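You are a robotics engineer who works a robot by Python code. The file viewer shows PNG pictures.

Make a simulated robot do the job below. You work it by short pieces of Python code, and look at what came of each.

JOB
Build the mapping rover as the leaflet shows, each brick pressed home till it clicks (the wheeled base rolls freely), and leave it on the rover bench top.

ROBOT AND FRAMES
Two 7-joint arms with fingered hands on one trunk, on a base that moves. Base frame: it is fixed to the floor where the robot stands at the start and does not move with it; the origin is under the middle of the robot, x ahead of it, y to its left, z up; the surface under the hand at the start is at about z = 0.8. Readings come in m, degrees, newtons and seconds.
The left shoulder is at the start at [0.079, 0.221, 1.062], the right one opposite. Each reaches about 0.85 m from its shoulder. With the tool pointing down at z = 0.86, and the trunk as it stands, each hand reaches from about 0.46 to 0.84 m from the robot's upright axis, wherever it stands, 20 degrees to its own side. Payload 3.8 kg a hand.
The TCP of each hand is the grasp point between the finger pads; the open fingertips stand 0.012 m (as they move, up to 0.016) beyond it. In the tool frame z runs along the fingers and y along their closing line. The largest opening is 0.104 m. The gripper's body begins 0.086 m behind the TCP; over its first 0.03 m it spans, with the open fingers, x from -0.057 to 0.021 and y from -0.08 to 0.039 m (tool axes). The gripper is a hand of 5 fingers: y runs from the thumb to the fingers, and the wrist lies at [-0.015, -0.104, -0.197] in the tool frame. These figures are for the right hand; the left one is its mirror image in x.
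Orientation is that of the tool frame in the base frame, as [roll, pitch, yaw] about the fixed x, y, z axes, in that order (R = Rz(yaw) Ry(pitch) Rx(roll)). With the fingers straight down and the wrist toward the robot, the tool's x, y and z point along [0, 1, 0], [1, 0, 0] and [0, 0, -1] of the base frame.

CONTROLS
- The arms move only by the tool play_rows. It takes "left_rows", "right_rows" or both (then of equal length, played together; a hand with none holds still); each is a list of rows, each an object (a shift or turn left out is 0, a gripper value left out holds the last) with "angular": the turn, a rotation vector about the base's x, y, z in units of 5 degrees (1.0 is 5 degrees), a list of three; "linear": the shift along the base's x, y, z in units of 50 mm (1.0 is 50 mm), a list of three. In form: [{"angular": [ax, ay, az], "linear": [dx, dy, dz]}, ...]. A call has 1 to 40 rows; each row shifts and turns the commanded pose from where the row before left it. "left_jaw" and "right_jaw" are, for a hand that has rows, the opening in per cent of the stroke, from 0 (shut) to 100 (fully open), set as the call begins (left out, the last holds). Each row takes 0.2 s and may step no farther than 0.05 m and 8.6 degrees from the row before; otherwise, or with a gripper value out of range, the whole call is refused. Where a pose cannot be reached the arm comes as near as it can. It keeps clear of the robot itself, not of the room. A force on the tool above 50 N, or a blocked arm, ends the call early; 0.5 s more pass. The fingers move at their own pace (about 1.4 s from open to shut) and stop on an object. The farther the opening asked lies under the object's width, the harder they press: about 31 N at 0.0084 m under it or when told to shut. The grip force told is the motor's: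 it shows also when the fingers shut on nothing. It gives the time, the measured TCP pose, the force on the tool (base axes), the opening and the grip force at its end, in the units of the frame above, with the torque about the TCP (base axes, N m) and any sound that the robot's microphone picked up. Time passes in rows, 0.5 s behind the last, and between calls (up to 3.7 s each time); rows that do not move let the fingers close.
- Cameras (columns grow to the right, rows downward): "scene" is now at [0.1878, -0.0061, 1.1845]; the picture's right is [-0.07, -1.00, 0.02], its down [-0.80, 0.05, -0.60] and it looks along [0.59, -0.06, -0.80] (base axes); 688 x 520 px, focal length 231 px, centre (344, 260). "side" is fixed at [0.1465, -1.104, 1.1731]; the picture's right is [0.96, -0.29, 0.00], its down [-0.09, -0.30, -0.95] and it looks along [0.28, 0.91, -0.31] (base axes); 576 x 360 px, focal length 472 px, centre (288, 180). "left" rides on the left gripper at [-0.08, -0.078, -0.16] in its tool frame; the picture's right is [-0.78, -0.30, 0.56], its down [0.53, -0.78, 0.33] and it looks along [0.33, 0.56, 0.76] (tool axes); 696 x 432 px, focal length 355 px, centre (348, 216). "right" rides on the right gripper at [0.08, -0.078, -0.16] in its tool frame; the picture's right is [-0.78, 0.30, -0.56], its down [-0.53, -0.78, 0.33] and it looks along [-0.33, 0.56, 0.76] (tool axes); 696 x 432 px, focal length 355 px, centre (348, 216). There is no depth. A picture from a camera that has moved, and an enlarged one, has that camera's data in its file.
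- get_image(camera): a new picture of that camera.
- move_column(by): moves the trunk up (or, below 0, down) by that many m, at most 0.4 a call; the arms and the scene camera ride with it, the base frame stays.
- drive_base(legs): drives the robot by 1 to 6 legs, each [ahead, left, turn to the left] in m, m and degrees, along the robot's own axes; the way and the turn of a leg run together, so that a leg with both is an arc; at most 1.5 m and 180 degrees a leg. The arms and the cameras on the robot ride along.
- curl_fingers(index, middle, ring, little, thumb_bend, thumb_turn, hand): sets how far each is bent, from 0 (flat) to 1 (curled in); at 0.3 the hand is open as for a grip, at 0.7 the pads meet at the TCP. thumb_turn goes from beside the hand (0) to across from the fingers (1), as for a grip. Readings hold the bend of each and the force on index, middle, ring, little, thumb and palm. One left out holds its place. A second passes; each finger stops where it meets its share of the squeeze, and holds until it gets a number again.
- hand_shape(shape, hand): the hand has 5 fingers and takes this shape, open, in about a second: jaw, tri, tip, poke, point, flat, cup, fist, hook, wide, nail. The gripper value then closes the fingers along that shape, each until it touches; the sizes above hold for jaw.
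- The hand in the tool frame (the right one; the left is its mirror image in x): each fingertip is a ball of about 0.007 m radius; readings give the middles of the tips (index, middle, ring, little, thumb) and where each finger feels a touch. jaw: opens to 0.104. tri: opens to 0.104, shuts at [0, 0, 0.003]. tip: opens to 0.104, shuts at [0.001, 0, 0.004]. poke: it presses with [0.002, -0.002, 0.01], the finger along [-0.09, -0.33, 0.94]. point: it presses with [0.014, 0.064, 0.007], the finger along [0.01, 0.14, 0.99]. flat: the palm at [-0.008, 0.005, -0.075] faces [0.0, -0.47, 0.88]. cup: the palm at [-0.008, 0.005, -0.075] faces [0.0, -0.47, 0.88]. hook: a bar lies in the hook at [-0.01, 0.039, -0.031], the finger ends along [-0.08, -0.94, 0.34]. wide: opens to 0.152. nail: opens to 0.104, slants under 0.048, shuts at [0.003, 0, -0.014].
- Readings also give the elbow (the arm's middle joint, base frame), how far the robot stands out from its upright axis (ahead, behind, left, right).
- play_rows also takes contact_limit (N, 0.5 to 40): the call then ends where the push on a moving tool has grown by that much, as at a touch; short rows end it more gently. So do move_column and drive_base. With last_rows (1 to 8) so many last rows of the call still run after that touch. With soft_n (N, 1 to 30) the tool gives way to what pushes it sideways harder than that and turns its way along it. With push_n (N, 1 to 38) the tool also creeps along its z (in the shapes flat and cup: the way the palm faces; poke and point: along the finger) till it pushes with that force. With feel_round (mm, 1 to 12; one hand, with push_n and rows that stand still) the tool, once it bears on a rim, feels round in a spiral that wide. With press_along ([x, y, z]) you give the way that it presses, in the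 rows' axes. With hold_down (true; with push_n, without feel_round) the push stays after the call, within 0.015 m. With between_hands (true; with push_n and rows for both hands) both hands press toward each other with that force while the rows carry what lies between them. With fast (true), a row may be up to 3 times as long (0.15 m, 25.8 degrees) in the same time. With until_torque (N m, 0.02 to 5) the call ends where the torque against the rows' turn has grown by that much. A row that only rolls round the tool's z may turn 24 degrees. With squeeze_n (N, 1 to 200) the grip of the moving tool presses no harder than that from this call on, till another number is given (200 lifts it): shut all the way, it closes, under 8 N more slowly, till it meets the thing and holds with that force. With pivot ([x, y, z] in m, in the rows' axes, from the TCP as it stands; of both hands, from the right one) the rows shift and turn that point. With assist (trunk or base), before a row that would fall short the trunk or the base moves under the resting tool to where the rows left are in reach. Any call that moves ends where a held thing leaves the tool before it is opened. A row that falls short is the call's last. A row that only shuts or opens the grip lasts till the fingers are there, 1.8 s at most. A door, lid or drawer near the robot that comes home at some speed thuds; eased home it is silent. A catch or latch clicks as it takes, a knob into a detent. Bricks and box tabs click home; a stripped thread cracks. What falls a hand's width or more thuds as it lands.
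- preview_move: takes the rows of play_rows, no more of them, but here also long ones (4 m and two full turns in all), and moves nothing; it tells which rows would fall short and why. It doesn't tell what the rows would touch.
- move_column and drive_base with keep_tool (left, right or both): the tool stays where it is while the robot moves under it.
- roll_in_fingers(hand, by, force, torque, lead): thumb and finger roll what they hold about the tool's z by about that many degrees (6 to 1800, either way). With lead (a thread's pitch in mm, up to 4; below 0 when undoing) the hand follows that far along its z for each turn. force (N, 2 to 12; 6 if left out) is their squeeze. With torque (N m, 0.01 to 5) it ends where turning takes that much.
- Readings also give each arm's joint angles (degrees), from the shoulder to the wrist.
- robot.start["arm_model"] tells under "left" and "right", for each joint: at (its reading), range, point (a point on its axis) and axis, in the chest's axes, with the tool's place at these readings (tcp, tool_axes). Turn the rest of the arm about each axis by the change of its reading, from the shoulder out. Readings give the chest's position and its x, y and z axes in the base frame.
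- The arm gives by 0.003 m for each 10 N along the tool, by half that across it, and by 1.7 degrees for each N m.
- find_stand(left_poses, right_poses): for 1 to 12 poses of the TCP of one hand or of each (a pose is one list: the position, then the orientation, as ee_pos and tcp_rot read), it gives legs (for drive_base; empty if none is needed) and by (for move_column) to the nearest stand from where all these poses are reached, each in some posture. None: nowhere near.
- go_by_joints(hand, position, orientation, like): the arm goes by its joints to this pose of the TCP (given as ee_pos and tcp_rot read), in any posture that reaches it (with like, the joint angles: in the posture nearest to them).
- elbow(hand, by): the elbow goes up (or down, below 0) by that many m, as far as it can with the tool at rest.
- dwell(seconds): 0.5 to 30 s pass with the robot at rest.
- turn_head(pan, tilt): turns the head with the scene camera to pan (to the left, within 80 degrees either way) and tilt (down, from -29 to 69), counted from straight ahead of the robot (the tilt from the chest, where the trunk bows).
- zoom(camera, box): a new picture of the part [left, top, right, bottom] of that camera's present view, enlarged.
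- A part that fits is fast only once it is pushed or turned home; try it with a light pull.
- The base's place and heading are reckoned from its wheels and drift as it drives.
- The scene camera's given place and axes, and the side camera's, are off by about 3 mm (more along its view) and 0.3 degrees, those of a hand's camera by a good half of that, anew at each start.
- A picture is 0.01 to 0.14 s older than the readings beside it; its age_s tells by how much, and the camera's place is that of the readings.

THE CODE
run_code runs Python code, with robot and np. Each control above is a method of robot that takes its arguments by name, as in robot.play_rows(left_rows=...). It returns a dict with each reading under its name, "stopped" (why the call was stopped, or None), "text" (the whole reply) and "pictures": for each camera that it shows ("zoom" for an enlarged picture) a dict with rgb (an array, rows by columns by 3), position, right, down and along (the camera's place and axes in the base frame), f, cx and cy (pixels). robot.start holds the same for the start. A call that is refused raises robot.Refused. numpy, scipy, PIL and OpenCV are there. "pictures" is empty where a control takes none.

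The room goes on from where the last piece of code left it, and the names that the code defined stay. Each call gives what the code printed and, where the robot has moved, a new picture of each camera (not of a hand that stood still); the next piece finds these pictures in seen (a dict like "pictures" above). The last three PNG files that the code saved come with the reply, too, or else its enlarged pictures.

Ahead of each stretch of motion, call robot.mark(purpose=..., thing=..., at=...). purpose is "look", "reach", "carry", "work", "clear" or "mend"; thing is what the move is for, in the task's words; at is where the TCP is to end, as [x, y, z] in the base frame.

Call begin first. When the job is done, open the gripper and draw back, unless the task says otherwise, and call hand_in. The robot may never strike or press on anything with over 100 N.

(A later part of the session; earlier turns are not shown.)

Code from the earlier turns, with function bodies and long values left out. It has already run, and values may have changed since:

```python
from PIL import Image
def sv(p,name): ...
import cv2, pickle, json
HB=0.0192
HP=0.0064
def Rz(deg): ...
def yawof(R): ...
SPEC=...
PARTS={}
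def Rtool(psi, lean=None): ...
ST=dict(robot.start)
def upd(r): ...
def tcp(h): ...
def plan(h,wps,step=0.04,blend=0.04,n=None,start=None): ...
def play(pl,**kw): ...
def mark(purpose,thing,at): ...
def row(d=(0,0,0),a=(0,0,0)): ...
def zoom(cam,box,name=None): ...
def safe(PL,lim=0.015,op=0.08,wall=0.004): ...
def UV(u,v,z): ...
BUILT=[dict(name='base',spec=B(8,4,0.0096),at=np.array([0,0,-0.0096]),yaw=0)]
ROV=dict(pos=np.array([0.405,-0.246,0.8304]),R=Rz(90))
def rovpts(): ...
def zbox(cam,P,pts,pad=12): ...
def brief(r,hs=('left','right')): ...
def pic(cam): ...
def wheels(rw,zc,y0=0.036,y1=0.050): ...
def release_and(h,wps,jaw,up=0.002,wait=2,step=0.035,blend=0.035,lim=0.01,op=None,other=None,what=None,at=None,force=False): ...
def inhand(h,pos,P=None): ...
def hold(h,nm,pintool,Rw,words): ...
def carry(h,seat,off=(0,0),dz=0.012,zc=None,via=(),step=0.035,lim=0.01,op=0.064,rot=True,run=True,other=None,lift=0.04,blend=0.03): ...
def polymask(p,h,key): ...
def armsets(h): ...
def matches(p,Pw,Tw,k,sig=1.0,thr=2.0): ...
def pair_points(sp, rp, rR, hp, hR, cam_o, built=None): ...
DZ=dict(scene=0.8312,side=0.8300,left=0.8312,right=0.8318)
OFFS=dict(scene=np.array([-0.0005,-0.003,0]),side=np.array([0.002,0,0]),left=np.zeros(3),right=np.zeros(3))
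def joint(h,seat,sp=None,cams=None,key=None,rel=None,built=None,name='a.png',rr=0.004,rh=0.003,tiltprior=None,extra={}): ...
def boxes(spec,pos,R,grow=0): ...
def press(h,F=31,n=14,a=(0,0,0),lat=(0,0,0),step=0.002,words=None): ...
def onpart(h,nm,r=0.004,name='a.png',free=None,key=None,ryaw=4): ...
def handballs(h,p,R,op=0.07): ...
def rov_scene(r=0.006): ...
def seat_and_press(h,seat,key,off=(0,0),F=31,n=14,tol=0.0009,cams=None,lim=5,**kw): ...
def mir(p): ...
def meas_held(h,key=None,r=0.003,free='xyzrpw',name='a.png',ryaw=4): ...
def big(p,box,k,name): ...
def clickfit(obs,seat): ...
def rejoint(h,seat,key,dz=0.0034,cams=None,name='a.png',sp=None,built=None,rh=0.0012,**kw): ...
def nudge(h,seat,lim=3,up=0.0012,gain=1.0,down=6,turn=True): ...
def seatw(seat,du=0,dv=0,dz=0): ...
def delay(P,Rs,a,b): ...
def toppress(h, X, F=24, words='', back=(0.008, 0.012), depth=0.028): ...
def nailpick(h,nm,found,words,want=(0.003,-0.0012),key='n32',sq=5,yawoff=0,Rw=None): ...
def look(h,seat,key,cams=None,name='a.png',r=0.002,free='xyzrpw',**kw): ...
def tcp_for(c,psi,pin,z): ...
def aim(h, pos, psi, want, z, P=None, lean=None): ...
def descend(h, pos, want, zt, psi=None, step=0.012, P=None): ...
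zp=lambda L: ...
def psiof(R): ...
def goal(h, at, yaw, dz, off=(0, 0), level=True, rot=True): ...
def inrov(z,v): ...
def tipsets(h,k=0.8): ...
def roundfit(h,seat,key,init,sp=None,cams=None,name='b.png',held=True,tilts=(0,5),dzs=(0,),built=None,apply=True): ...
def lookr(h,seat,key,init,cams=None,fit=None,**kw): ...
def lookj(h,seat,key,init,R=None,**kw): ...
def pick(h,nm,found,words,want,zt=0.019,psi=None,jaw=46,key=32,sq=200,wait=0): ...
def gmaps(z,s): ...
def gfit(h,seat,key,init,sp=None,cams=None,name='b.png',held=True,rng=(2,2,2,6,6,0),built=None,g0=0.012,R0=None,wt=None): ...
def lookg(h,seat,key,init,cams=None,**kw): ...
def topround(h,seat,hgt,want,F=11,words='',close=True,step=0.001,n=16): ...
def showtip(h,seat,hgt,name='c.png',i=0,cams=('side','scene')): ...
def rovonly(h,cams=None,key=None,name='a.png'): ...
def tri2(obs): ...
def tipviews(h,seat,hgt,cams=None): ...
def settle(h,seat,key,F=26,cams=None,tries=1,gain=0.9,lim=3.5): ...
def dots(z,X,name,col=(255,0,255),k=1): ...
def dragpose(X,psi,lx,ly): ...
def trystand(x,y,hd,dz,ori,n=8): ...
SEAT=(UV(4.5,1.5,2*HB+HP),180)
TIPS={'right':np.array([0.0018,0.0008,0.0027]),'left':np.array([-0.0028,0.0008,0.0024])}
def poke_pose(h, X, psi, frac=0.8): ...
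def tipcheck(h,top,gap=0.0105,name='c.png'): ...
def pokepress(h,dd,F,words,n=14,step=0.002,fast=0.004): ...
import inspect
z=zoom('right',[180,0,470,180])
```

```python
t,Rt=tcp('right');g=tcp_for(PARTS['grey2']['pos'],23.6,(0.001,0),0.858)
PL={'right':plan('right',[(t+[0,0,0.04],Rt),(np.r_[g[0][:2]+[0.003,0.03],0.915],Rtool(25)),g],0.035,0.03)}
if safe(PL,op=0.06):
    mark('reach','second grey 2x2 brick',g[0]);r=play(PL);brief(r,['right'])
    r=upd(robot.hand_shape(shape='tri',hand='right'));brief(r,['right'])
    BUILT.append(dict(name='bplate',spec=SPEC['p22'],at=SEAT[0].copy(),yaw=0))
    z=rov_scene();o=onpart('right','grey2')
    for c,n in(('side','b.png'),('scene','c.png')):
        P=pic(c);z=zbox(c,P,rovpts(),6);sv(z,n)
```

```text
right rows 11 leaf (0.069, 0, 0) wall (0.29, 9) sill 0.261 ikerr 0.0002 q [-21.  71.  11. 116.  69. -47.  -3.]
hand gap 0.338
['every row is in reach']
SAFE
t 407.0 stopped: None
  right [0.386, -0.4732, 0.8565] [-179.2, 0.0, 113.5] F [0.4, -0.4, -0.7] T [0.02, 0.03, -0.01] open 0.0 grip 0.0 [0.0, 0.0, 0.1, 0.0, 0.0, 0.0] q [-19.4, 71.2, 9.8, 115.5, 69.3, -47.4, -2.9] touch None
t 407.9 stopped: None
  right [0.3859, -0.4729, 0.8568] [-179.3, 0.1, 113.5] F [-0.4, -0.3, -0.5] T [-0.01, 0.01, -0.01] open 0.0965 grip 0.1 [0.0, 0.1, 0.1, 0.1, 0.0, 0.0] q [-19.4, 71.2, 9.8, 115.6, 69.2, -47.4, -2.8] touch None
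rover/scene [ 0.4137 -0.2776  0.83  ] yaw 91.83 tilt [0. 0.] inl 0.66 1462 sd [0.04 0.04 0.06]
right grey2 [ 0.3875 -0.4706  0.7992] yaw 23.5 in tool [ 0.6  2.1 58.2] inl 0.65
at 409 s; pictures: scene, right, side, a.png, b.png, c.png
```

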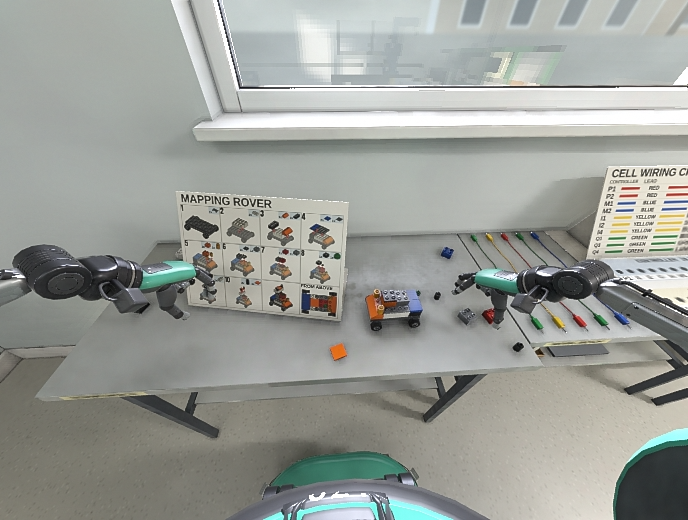

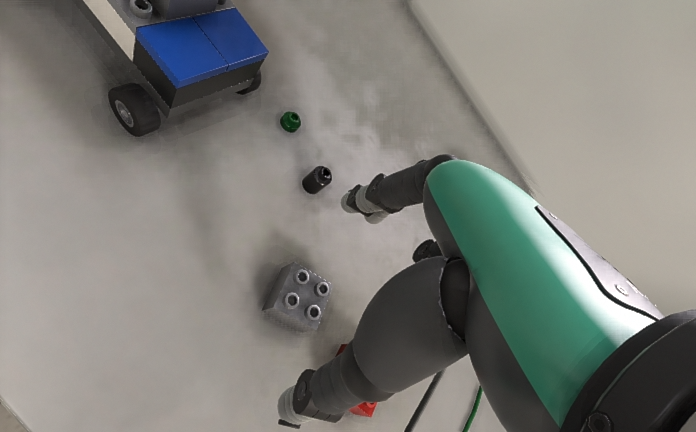

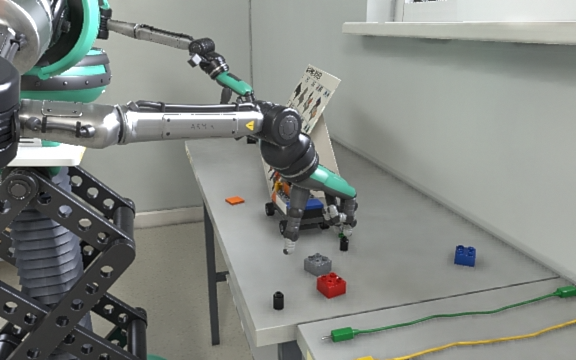

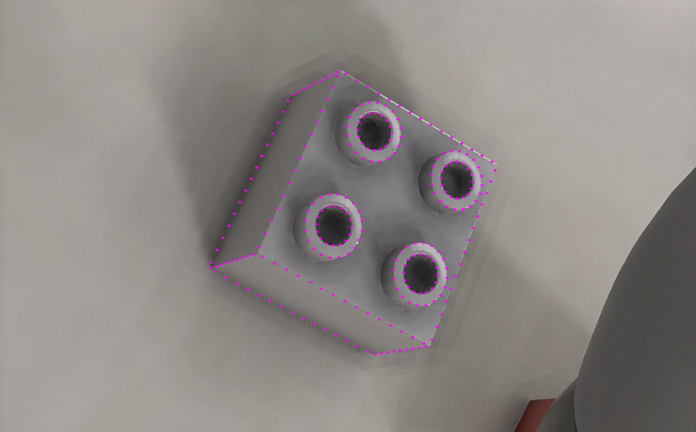

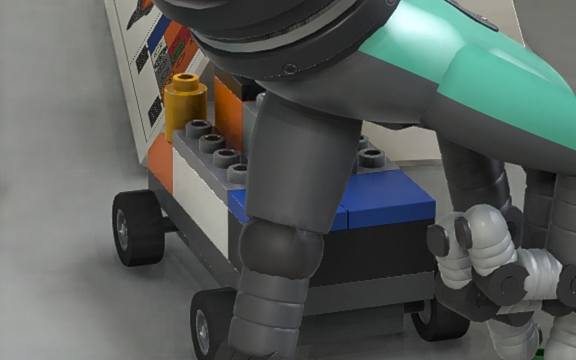

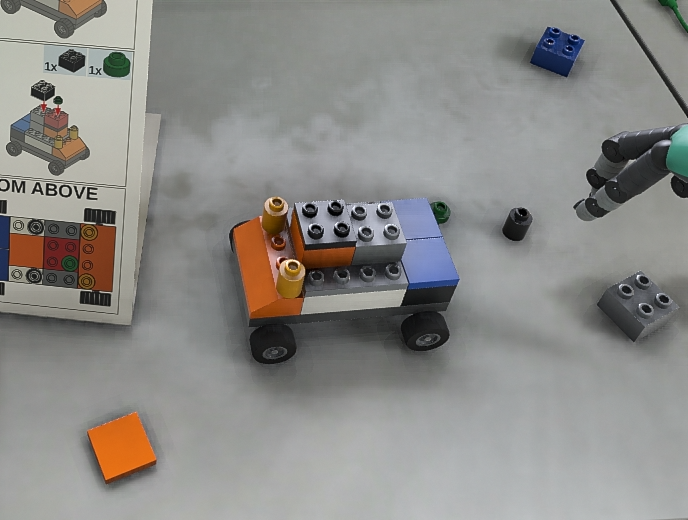

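```python
pick('right','grey2',o,'second grey 2x2 brick',(0.001,0.0),wait=1)
for y in (0,90,-90,180):
    print(y,psiof(goal('right',UV(2.5,1.5,2*HB+HP),y,0.009)[1]))
```

```text
t 416.3 stopped: None
  right [0.3865, -0.473, 0.8164] [179.8, 0.1, 113.6] F [0.1, 0.1, 0.7] T [-0.02, 0.0, 0.01] open 0.0225 grip 30.8 [14.6, 14.9, 0.0, 0.0, 29.4, 0.0] q [-15.1, 68.2, 1.3, 111.6, 66.3, -42.8, -5.0] touch [[0.0089, 0.015, 0.0045], [-0.0084, 0.0162, 0.0042], None, None, [-0.0005, -0.016, 0.0038]]
  + right_mean force : [0.04, -0.02, 0.19]
[[0.0094, 0.0183, 0.0047], [-0.008, 0.0198, 0.0039], [-0.0247, -0.0069, -0.062], [-0.0358, -0.0074, -0.0692], [0.0001, -0.0203, 0.0032]]
held [ 0.3872 -0.4708  0.8001] yaw 25.73 tilt [0.18 0.48] in tool [ 1.1  0.3 18.2] inl 0.33 sd [0.25 0.15 0.4  0.25 0.28 0.22]
0 89.6993444630077
90 179.6993444630077
-90 -0.3006555369922867
180 -90.30065553699231
at 416 s; pictures: scene, right, side, a.png
```

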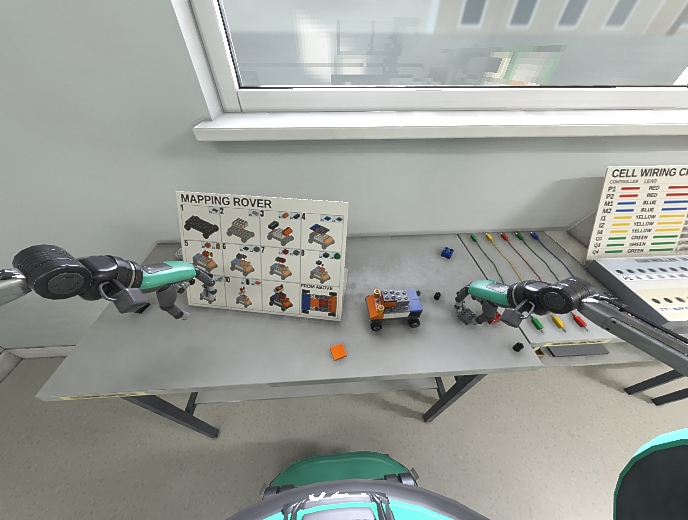

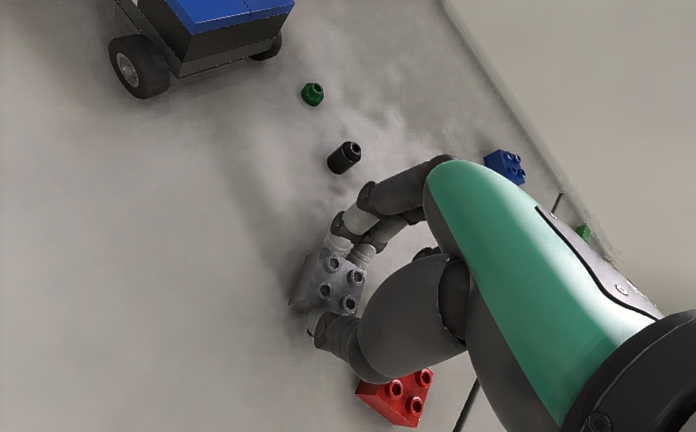

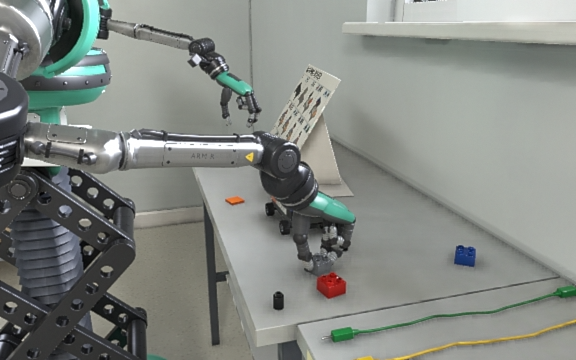

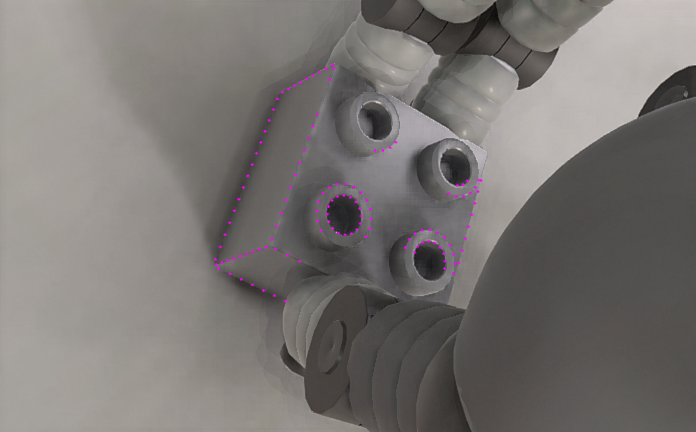

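```python
SEAT=(UV(2.5,1.5,2*HB+HP),-90)
r=carry('right',SEAT,off=(-0.002,0),dz=0.009,zc=0.922,lift=0.07)
if r: look('right',SEAT,32)
```

```text
right rows 10 leaf (0.116, 5, 9) wall (0.281, 5) sill 0.275 ikerr 0.0002 q [ 25.  46. -32. 128.  25. -85.  48.]
hand gap 0.306
['every row is in reach']
SAFE
t 418.8 stopped: None
  right [0.4126, -0.2938, 0.9053] [179.7, -0.2, 89.6] F [-0.3, 0.6, -0.5] T [0.0, 0.01, 0.01] open 0.0224 grip 31.1 [15.0, 14.7, 0.0, 0.0, 29.7, 0.0] q [25.2, 45.7, -31.9, 127.7, 25.0, -85.7, 47.8] touch [[0.0087, 0.0163, 0.0036], [-0.0082, 0.0152, 0.0038], None, None, [0.0025, -0.0163, 0.0035]]
alone: inl 0.43 [0.05 0.37]
part - seat (u,v,z mm) [-1.4   1.12 10.82] turn [ 0.01  0.5  -2.56] sd [0.05 0.06 0.05 0.14 0.12 0.1 ] {('right', 'rover'): 1915, ('right', 'part'): 232, ('scene', 'rover'): 1013, ('scene', 'part'): 85, ('side', 'rover'): 712, ('side', 'part'): 103}
   rover in right [ 0.4125 -0.2753  0.8332] 91.67 [ 0.1  -0.09]
   rover in scene [ 0.4143 -0.2779  0.829 ] 91.82 [0.19 0.01]
   rover in side [ 0.4158 -0.2704  0.8288] 91.71 [0.08 0.  ]
   in tool [ 1.6  0.3 17.5]
at 419 s; pictures: scene, right, side, a.png
```

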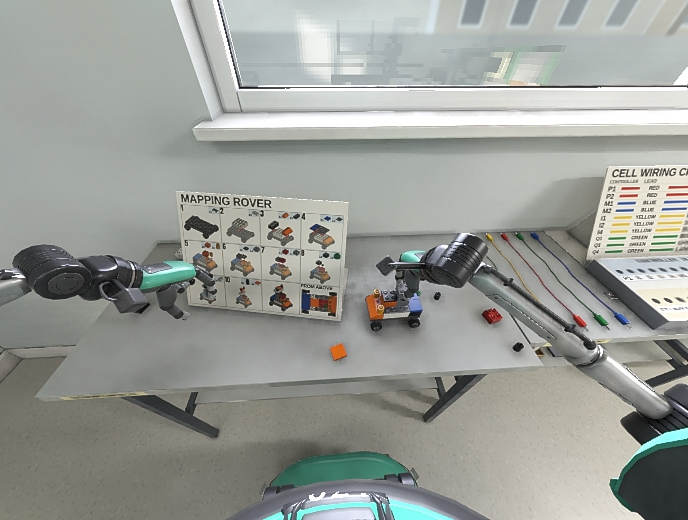

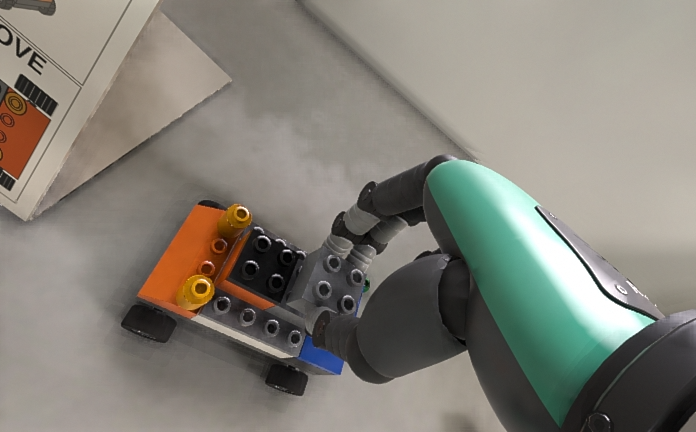

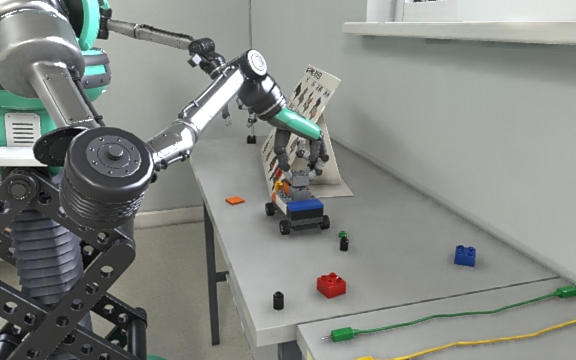

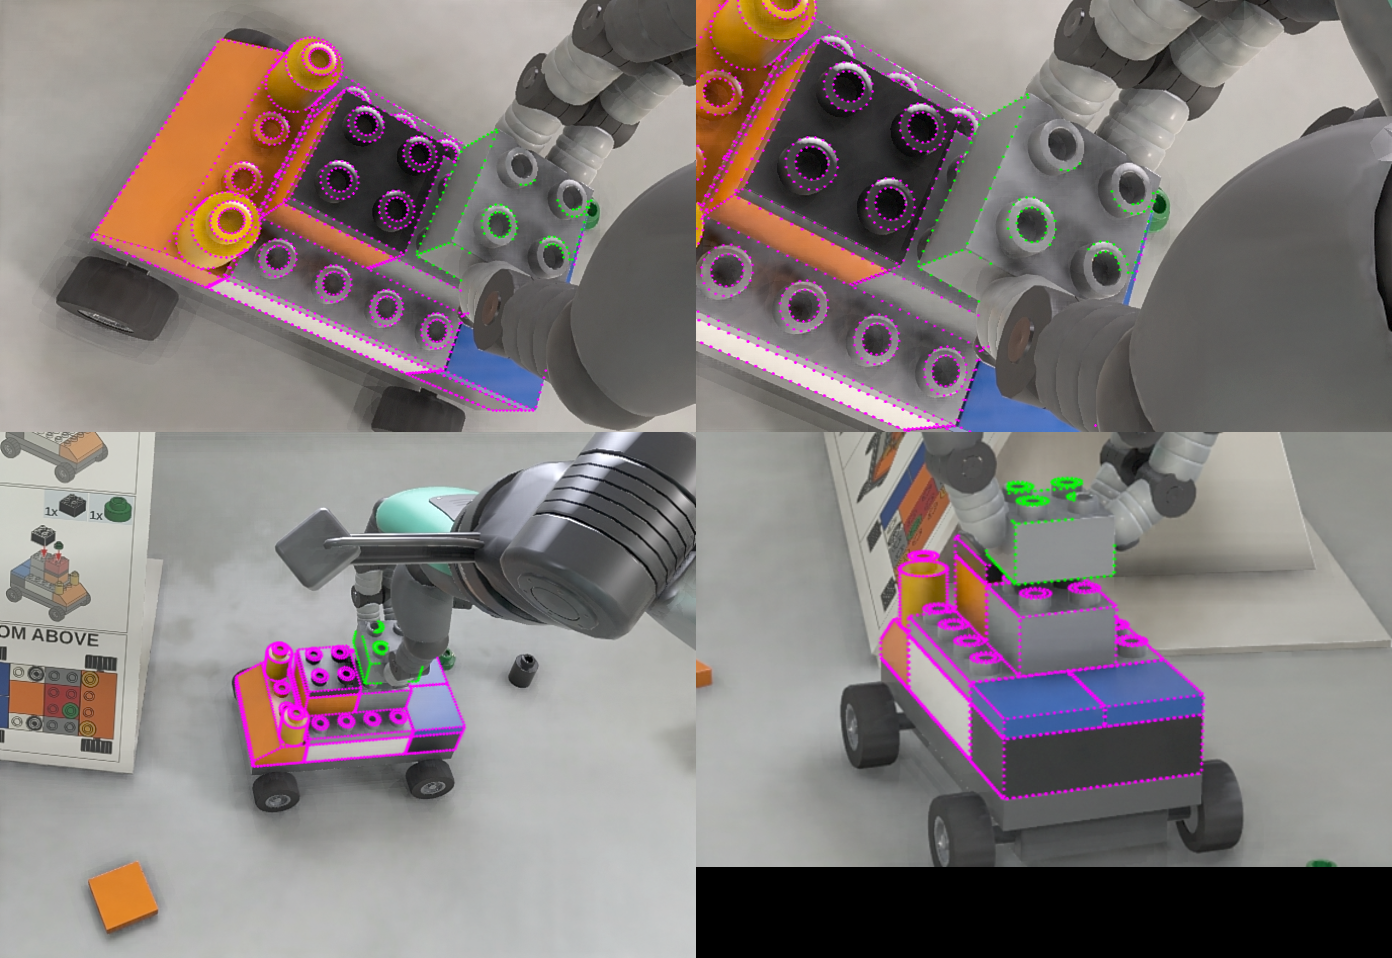

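```python
r=seat_and_press('right',SEAT,32,off=(-0.0003,0),F=26,lim=4,tol=0.0007)
```

```text
t 420.7 stopped: stopped in row 7 (right hand): the force on the tool changed by as much as was asked; the commanded pose now lies on the row's line, as far along as the tool got
  right [0.4139, -0.2923, 0.8984] [179.8, -0.8, 92.2] F [0.7, -0.1, 1.2] T [0.01, -0.01, 0.0] open 0.0226 grip 31.0 [15.2, 15.2, 0.0, 0.0, 29.9, 0.0] q [24.2, 46.4, -31.7, 126.9, 26.2, -82.5, 45.6] touch [[0.0095, 0.017, 0.0043], [-0.0076, 0.0154, 0.0044], None, None, [0.0023, -0.0161, 0.0026]]
part - seat (u,v,z mm) [-0.41 -0.13  3.15] turn [-0.26  0.61 -0.48] sd [0.05 0.06 0.04 0.14 0.12 0.1 ] {('right', 'rover'): 1889, ('right', 'part'): 212, ('scene', 'rover'): 979, ('scene', 'part'): 77, ('side', 'rover'): 654, ('side', 'part'): 111}
   rover in right [ 0.4138 -0.2751  0.8324] 91.76 [ 0.22 -0.11]
   rover in scene [ 0.4143 -0.2771  0.8291] 91.84 [0.11 0.02]
   rover in side [ 0.4155 -0.2706  0.8291] 91.69 [0.11 0.03]
   in tool [ 1.   0.5 17.4]
t 423.5 stopped: stopped in row 11 (right hand): the force on the tool changed by as much as was asked; the commanded pose now lies on the row's line, as far along as the tool got
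  right [0.4147, -0.2922, 0.8943] [179.3, -1.6, 92.2] F [-0.8, 0.1, 4.5] T [-0.01, 0.0, 0.02] open 0.0226 grip 30.8 [15.6, 15.3, 0.0, 0.1, 31.7, 0.1] q [23.2, 46.5, -31.2, 126.6, 26.1, -80.9, 45.7] touch [[0.0084, 0.0153, 0.0044], [-0.0092, 0.0148, 0.0037], None, None, [0.0012, -0.0178, 0.0032]]
  + heard : click
part - seat (u,v,z mm) [-0.11  0.12  0.08] turn [-0.03  0.38 -0.43] sd [0.07 0.07 0.05 0.17 0.15 0.11] {('right', 'rover'): 1848, ('right', 'part'): 190, ('scene', 'rover'): 991, ('scene', 'part'): 63, ('side', 'rover'): 630, ('side', 'part'): 92}
   rover in right [ 0.4128 -0.2752  0.8327] 91.91 [ 0.16 -0.05]
   rover in scene [ 0.4142 -0.2779  0.829 ] 92.02 [ 0.17 -0.02]
   rover in side [ 0.4158 -0.2702  0.8287] 91.97 [ 0.08 -0.01]
   in tool [ 0.1 -0.4 16.9]
at 424 s; pictures: scene, right, side, a.png, b.png
```

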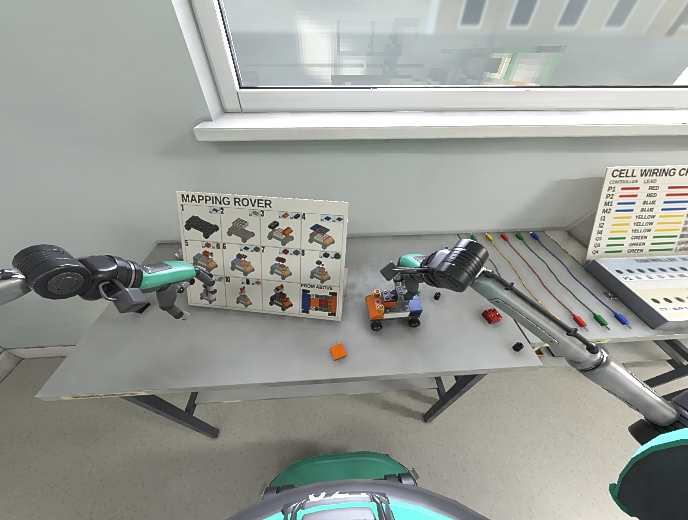

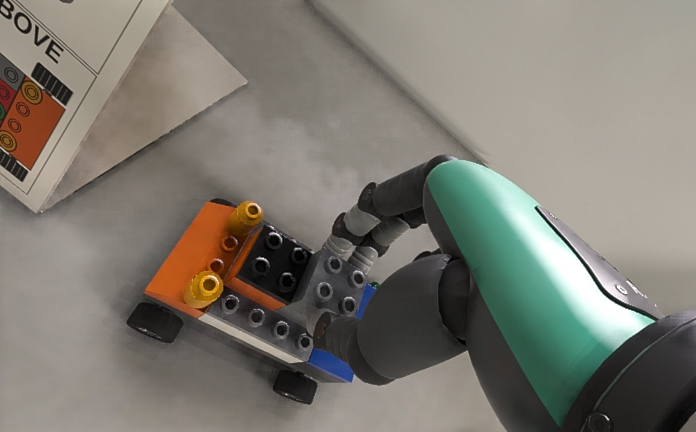

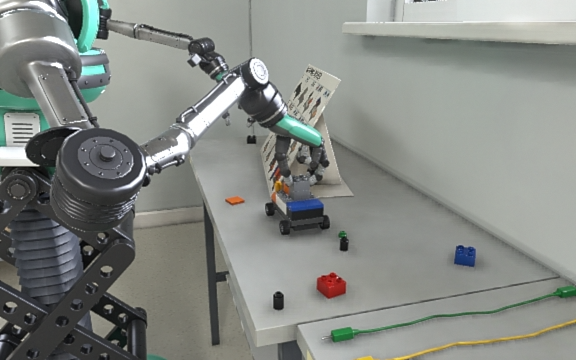

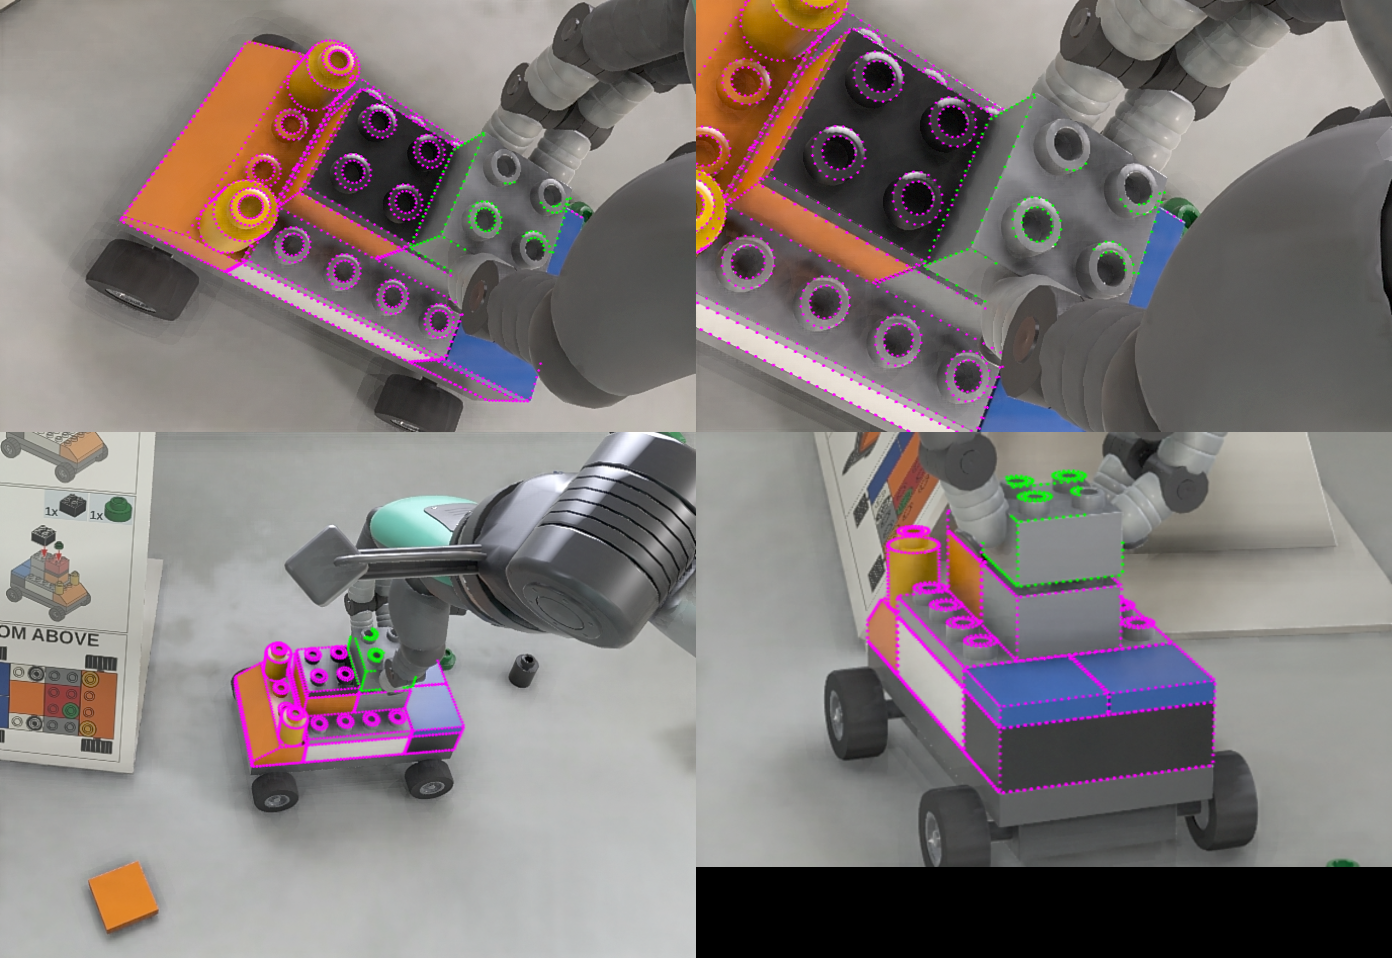

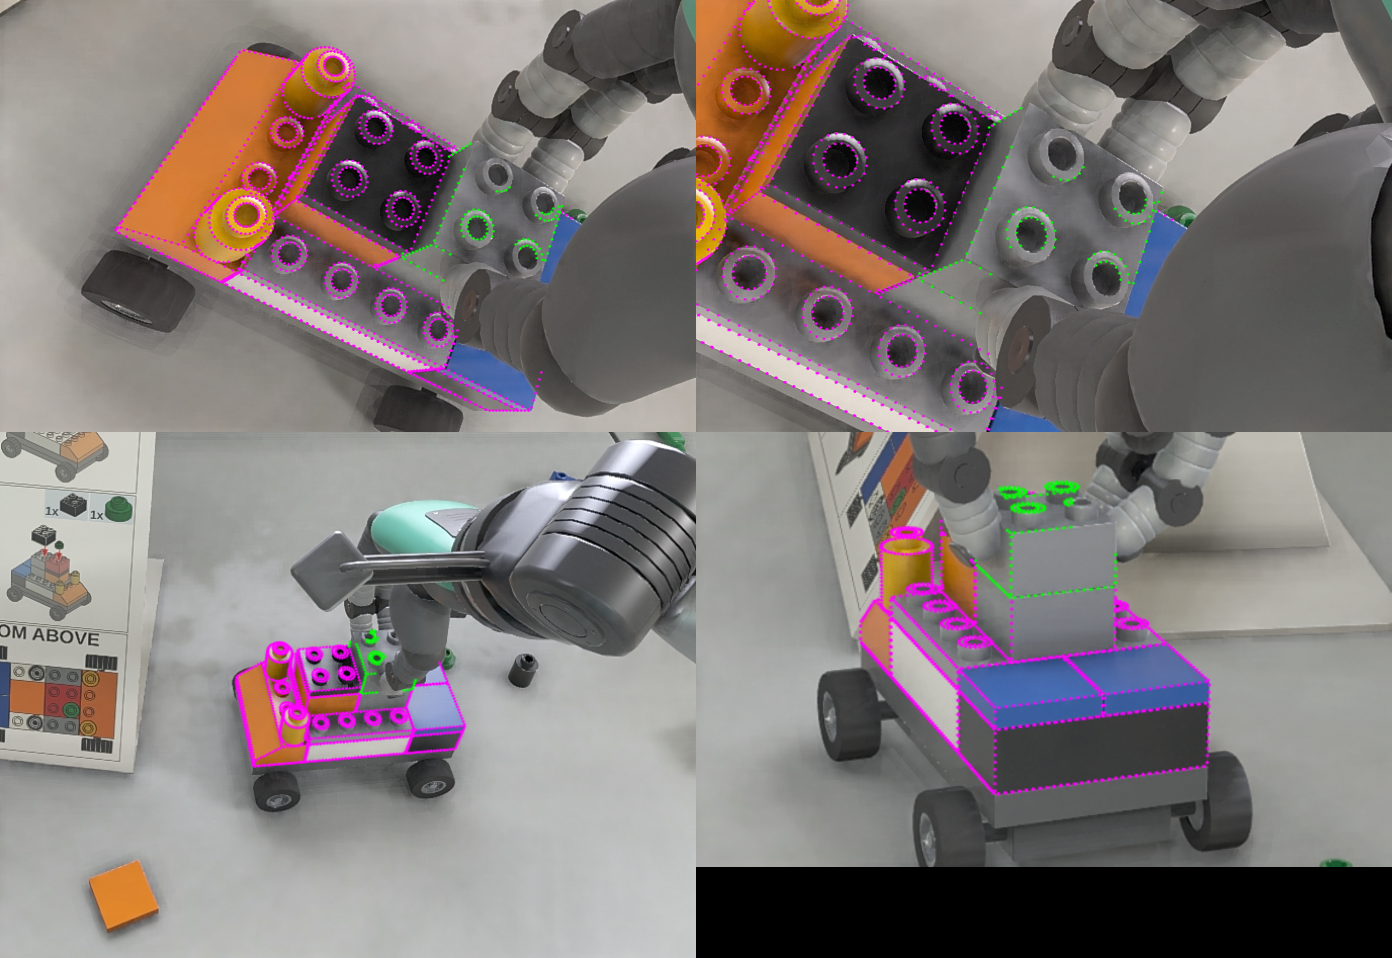

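```python
BUILT.append(dict(name='grey2',spec=SPEC['b22'],at=SEAT[0].copy(),yaw=0))
t,Rt=tcp('right');g=tcp_for(PARTS['red']['pos']+[0.002,-0.001,0],13.2,(0.001,0),0.852)
r=release_and('right',[(t+[0,0,0.04],None),(np.r_[g[0][:2]+[0.003,0.04],0.905],Rtool(13)),g],46,up=0.0012,wait=2,blend=0.03,what=('reach','red 2x2 brick'))
if r: o=onpart('right','red')
```

```text
right rows 12 leaf (0.114, 5, 0) wall (0.286, 6) sill 0.268 ikerr 0.0001 q [-26.  65.  20. 110.  68. -49.  -3.]
hand gap 0.311
['every row is in reach']
SAFE
t 427.1 stopped: None
  right [0.3831, -0.5376, 0.8501] [-179.5, 0.3, 103.1] F [0.0, -0.6, 0.4] T [0.01, 0.02, 0.05] open 0.0475 grip 0.1 [0.1, 0.1, 0.0, 0.0, 0.0, 0.0] q [-25.8, 64.8, 20.1, 110.9, 66.4, -49.4, -2.6] touch None
right red [ 0.3832 -0.5378  0.7996] yaw 13.0 in tool [ 0.2  1.2 50.7] inl 0.83
at 427 s; pictures: scene, right, side, a.png
```

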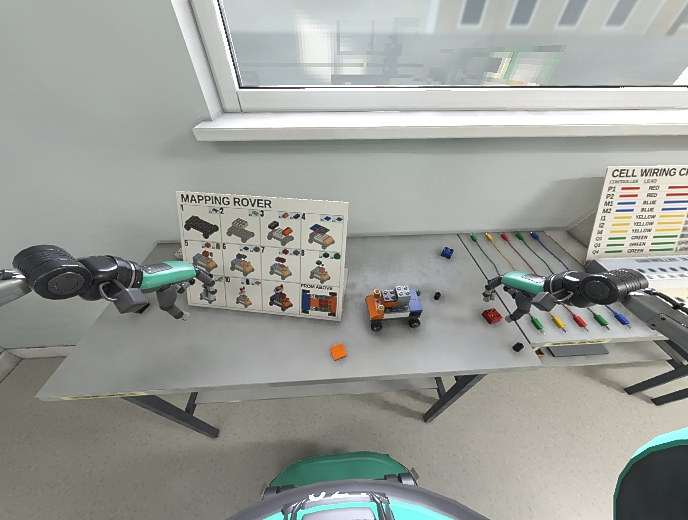

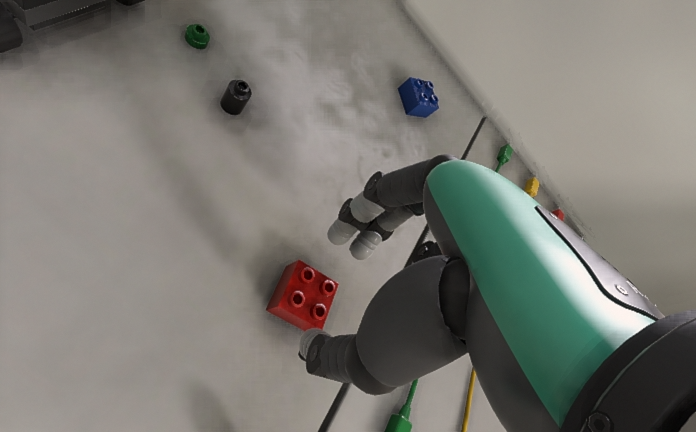

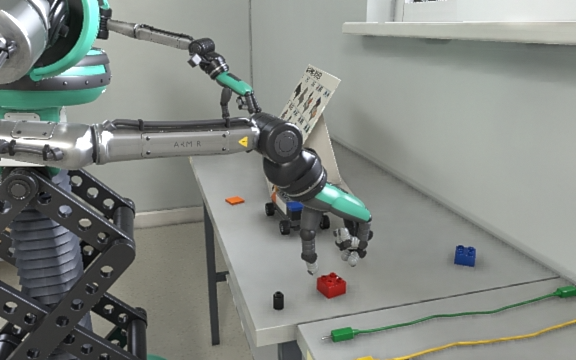

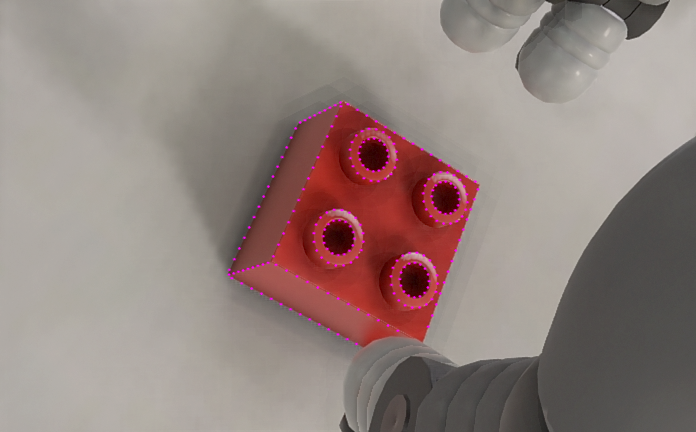

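```python
pick('right','red',o,'red 2x2 brick',(0.0,0.0))
SEAT=(UV(4.5,1.5,2*HB+2*HP),-90)
g=goal('right',*SEAT,0.016,(0.002,0));print(g[0],psiof(g[1]))
t,Rt=tcp('right');P_,R_=plan('right',[(t+[0,0,0.08],None),(np.r_[g[0][:2]+[0,-0.08],0.94],g[1]),(np.r_[g[0][:2],0.94],g[1]),g],0.035,0.02);print(P_.round(3))
```

```text
t 430.2 stopped: None
  right [0.3844, -0.5376, 0.8181] [179.9, -0.1, 103.1] F [-1.0, -0.3, -0.4] T [-0.01, 0.01, 0.01] open 0.0216 grip 30.9 [16.1, 14.5, 0.0, 0.1, 30.7, 0.0] q [-23.0, 63.8, 13.7, 107.4, 65.3, -44.9, -4.1] touch [[0.0091, 0.0151, 0.0041], [-0.009, 0.0153, 0.0052], None, None, [0.0, -0.0166, 0.0035]]
  + right_mean force : [0.37, -0.15, 0.14]
[[0.0086, 0.0193, 0.0042], [-0.0091, 0.0191, 0.0038], [-0.0252, -0.0069, -0.06], [-0.0361, -0.0076, -0.0665], [-0.0002, -0.0207, 0.0034]]
held [ 0.3839 -0.5365  0.7999] yaw 13.02 tilt [0.12 1.39] in tool [ 0.  -0.3 18.2] inl 0.43 sd [0.16 0.09 0.26 0.16 0.22 0.16]
[ 0.4125 -0.2578  0.9181] 1.9795808964580486
[[ 0.384 -0.538  0.818]
 [ 0.384 -0.538  0.826]
 [ 0.384 -0.538  0.847]
 [ 0.384 -0.538  0.877]
 [ 0.386 -0.525  0.9  ]
 [ 0.391 -0.493  0.908]
 [ 0.395 -0.46   0.914]
 [ 0.4   -0.427  0.921]
 [ 0.405 -0.394  0.928]
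 [ 0.409 -0.361  0.935]
 [ 0.412 -0.328  0.94 ]
 [ 0.413 -0.294  0.94 ]
 [ 0.413 -0.265  0.94 ]
 [ 0.413 -0.258  0.926]
 [ 0.413 -0.258  0.918]]
at 430 s; pictures: scene, right, side, a.png
```

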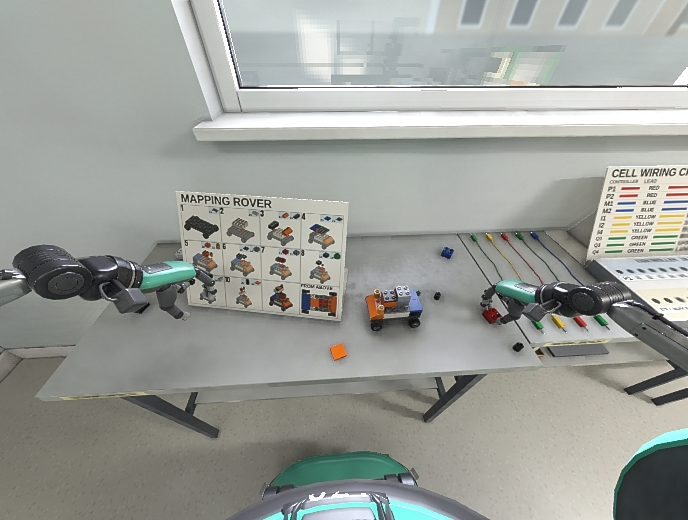

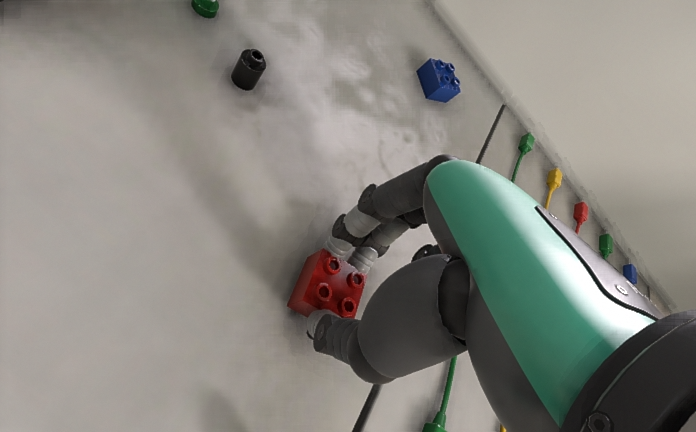

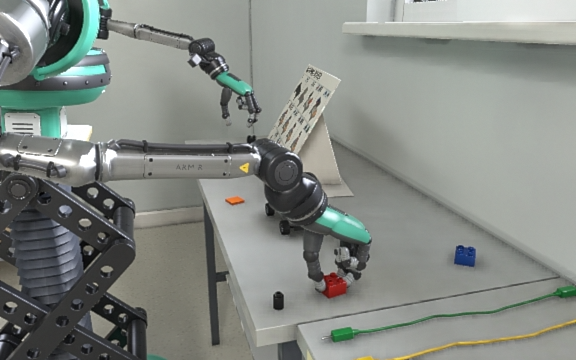

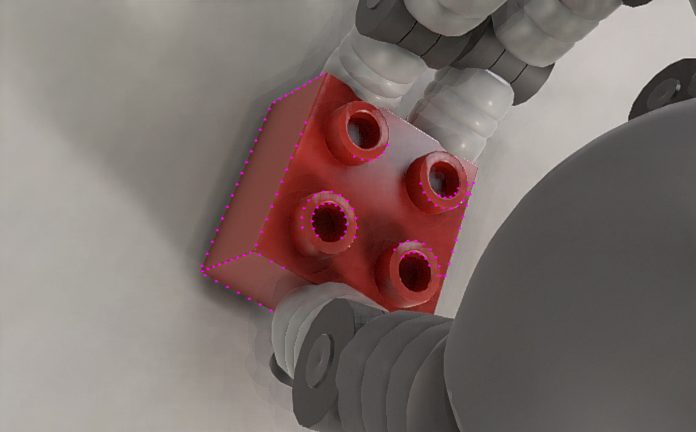

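```python
g=goal('right',*SEAT,0.009,(0.003,0))
r=carry('right',SEAT,off=(0.003,0),dz=0.009,zc=0.94,lift=0.08,via=[(np.r_[g[0][:2]+[0,-0.08],0.94],g[1])],blend=0.02)
if r: look('right',SEAT,32)
```

```text
right rows 14 leaf (0.078, 5, 13) wall (0.28, 6) sill 0.263 ikerr 0.0001 q [ 31.  43. -39. 127.  25. -87.  51.]
hand gap 0.275
['every row is in reach']
SAFE
t 433.6 stopped: None
  right [0.4128, -0.2575, 0.9126] [179.7, -1.3, 92.3] F [0.4, 0.2, -0.3] T [-0.02, 0.0, 0.01] open 0.0211 grip 31.1 [16.0, 14.9, 0.0, 0.1, 30.9, 0.0] q [31.3, 43.1, -38.5, 127.0, 25.3, -86.9, 49.9] touch [[0.0074, 0.0148, 0.0037], [-0.0084, 0.0153, 0.0039], None, None, [0.0007, -0.0162, 0.0025]]
alone: inl 0.39 [0.27 0.41]
part - seat (u,v,z mm) [ 2.98  0.77 10.53] turn [0.34 0.52 0.21] sd [0.05 0.07 0.05 0.16 0.12 0.1 ] {('right', 'rover'): 1479, ('right', 'part'): 229, ('scene', 'rover'): 980, ('scene', 'part'): 82, ('side', 'rover'): 780, ('side', 'part'): 73}
   rover in right [ 0.412  -0.2766  0.831 ] 91.91 [ 0.14 -0.06]
   rover in scene [ 0.4143 -0.2778  0.8289] 92.03 [ 0.21 -0.01]
   rover in side [ 0.4156 -0.271   0.829 ] 91.94 [ 0.1  -0.07]
   in tool [ 0.1 -0.9 17.8]
at 434 s; pictures: scene, right, side, a.png
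```

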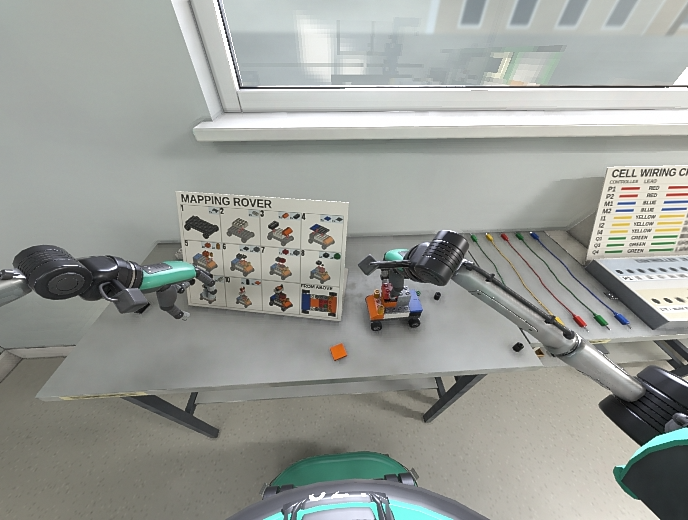

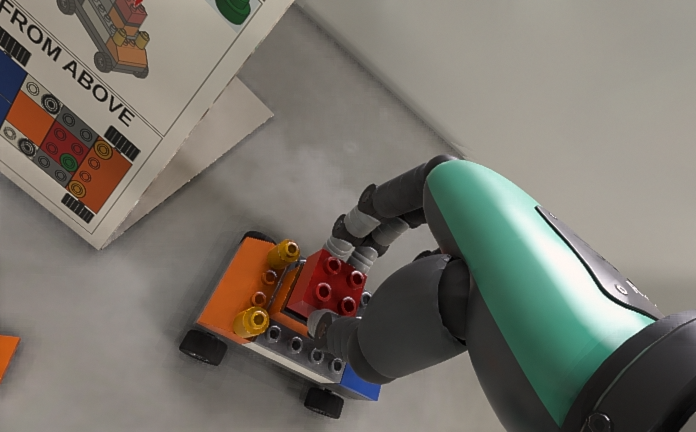

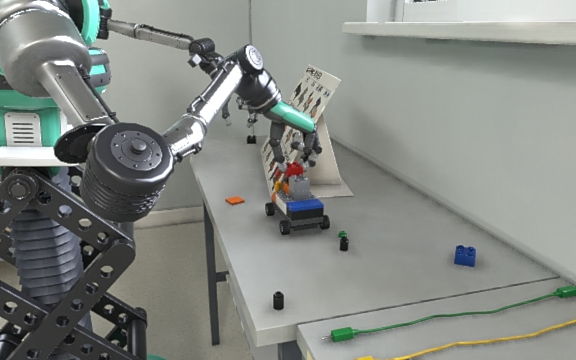

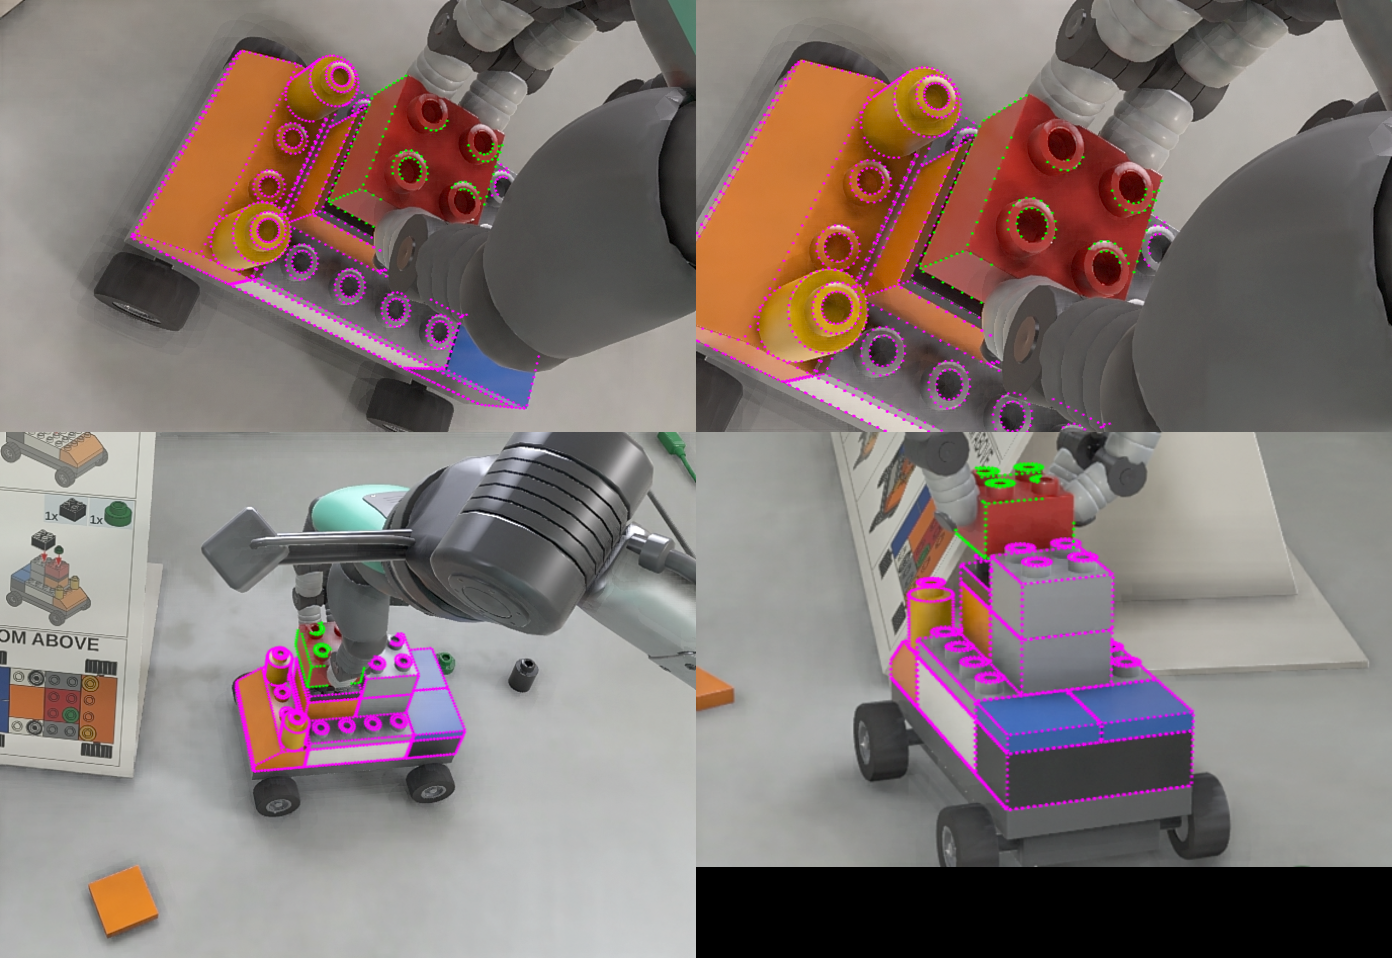

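```python
r=seat_and_press('right',SEAT,32,off=(0.0001,0.0002),F=26,lim=4,tol=0.0007)
```

```text
t 435.6 stopped: stopped in row 8 (right hand): the force on the tool changed by as much as was asked; the commanded pose now lies on the row's line, as far along as the tool got
  right [0.4143, -0.2595, 0.9041] [179.1, -1.8, 91.8] F [-0.3, -0.2, 1.7] T [0.02, -0.01, -0.01] open 0.0211 grip 31.5 [16.0, 14.9, 0.1, 0.0, 30.5, 0.0] q [29.7, 43.9, -38.2, 126.9, 24.2, -84.9, 50.6] touch [[0.0081, 0.0149, 0.004], [-0.0101, 0.0154, 0.0042], None, None, [-0.0013, -0.0176, 0.0032]]
part - seat (u,v,z mm) [-0.05  0.06  3.23] turn [-0.42 -0.04 -0.11] sd [0.05 0.06 0.05 0.16 0.12 0.1 ] {('right', 'rover'): 1458, ('right', 'part'): 227, ('scene', 'rover'): 928, ('scene', 'part'): 82, ('side', 'rover'): 799, ('side', 'part'): 79}
   rover in right [ 0.4137 -0.2756  0.8322] 91.87 [ 0.03 -0.13]
   rover in scene [ 0.4143 -0.278   0.8289] 92.0 [ 0.24 -0.  ]
   rover in side [ 0.4154 -0.2716  0.8292] 91.88 [ 0.11 -0.01]
   in tool [-0.3 -0.3 17.7]
t 438.5 stopped: stopped in row 12 (right hand): the force on the tool changed by as much as was asked; the commanded pose now lies on the row's line, as far along as the tool got
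  right [0.415, -0.2594, 0.9] [179.1, -2.1, 91.8] F [-0.6, -0.1, 3.9] T [0.0, 0.04, -0.01] open 0.0215 grip 30.7 [16.7, 14.9, 0.0, 0.0, 32.2, 0.1] q [29.1, 43.7, -38.1, 126.3, 24.0, -83.9, 50.4] touch [[0.0076, 0.0138, 0.0035], [-0.0095, 0.0134, 0.0034], None, None, [-0.0002, -0.0171, 0.003]]
  + heard : click
part - seat (u,v,z mm) [-0.15 -0.11  0.01] turn [-0.31  0.38 -0.07] sd [0.05 0.07 0.05 0.16 0.12 0.1 ] {('right', 'rover'): 1383, ('right', 'part'): 215, ('scene', 'rover'): 919, ('scene', 'part'): 81, ('side', 'rover'): 785, ('side', 'part'): 85}
   rover in right [ 0.4134 -0.2755  0.8322] 91.68 [ 0.18 -0.06]
   rover in scene [ 0.4147 -0.2778  0.8288] 91.69 [0.17 0.03]
   rover in side [ 0.4159 -0.2706  0.8289] 91.68 [ 0.11 -0.04]
   in tool [-0.2 -0.9 17.1]
at 439 s; pictures: scene, right, side, a.png, b.png
```

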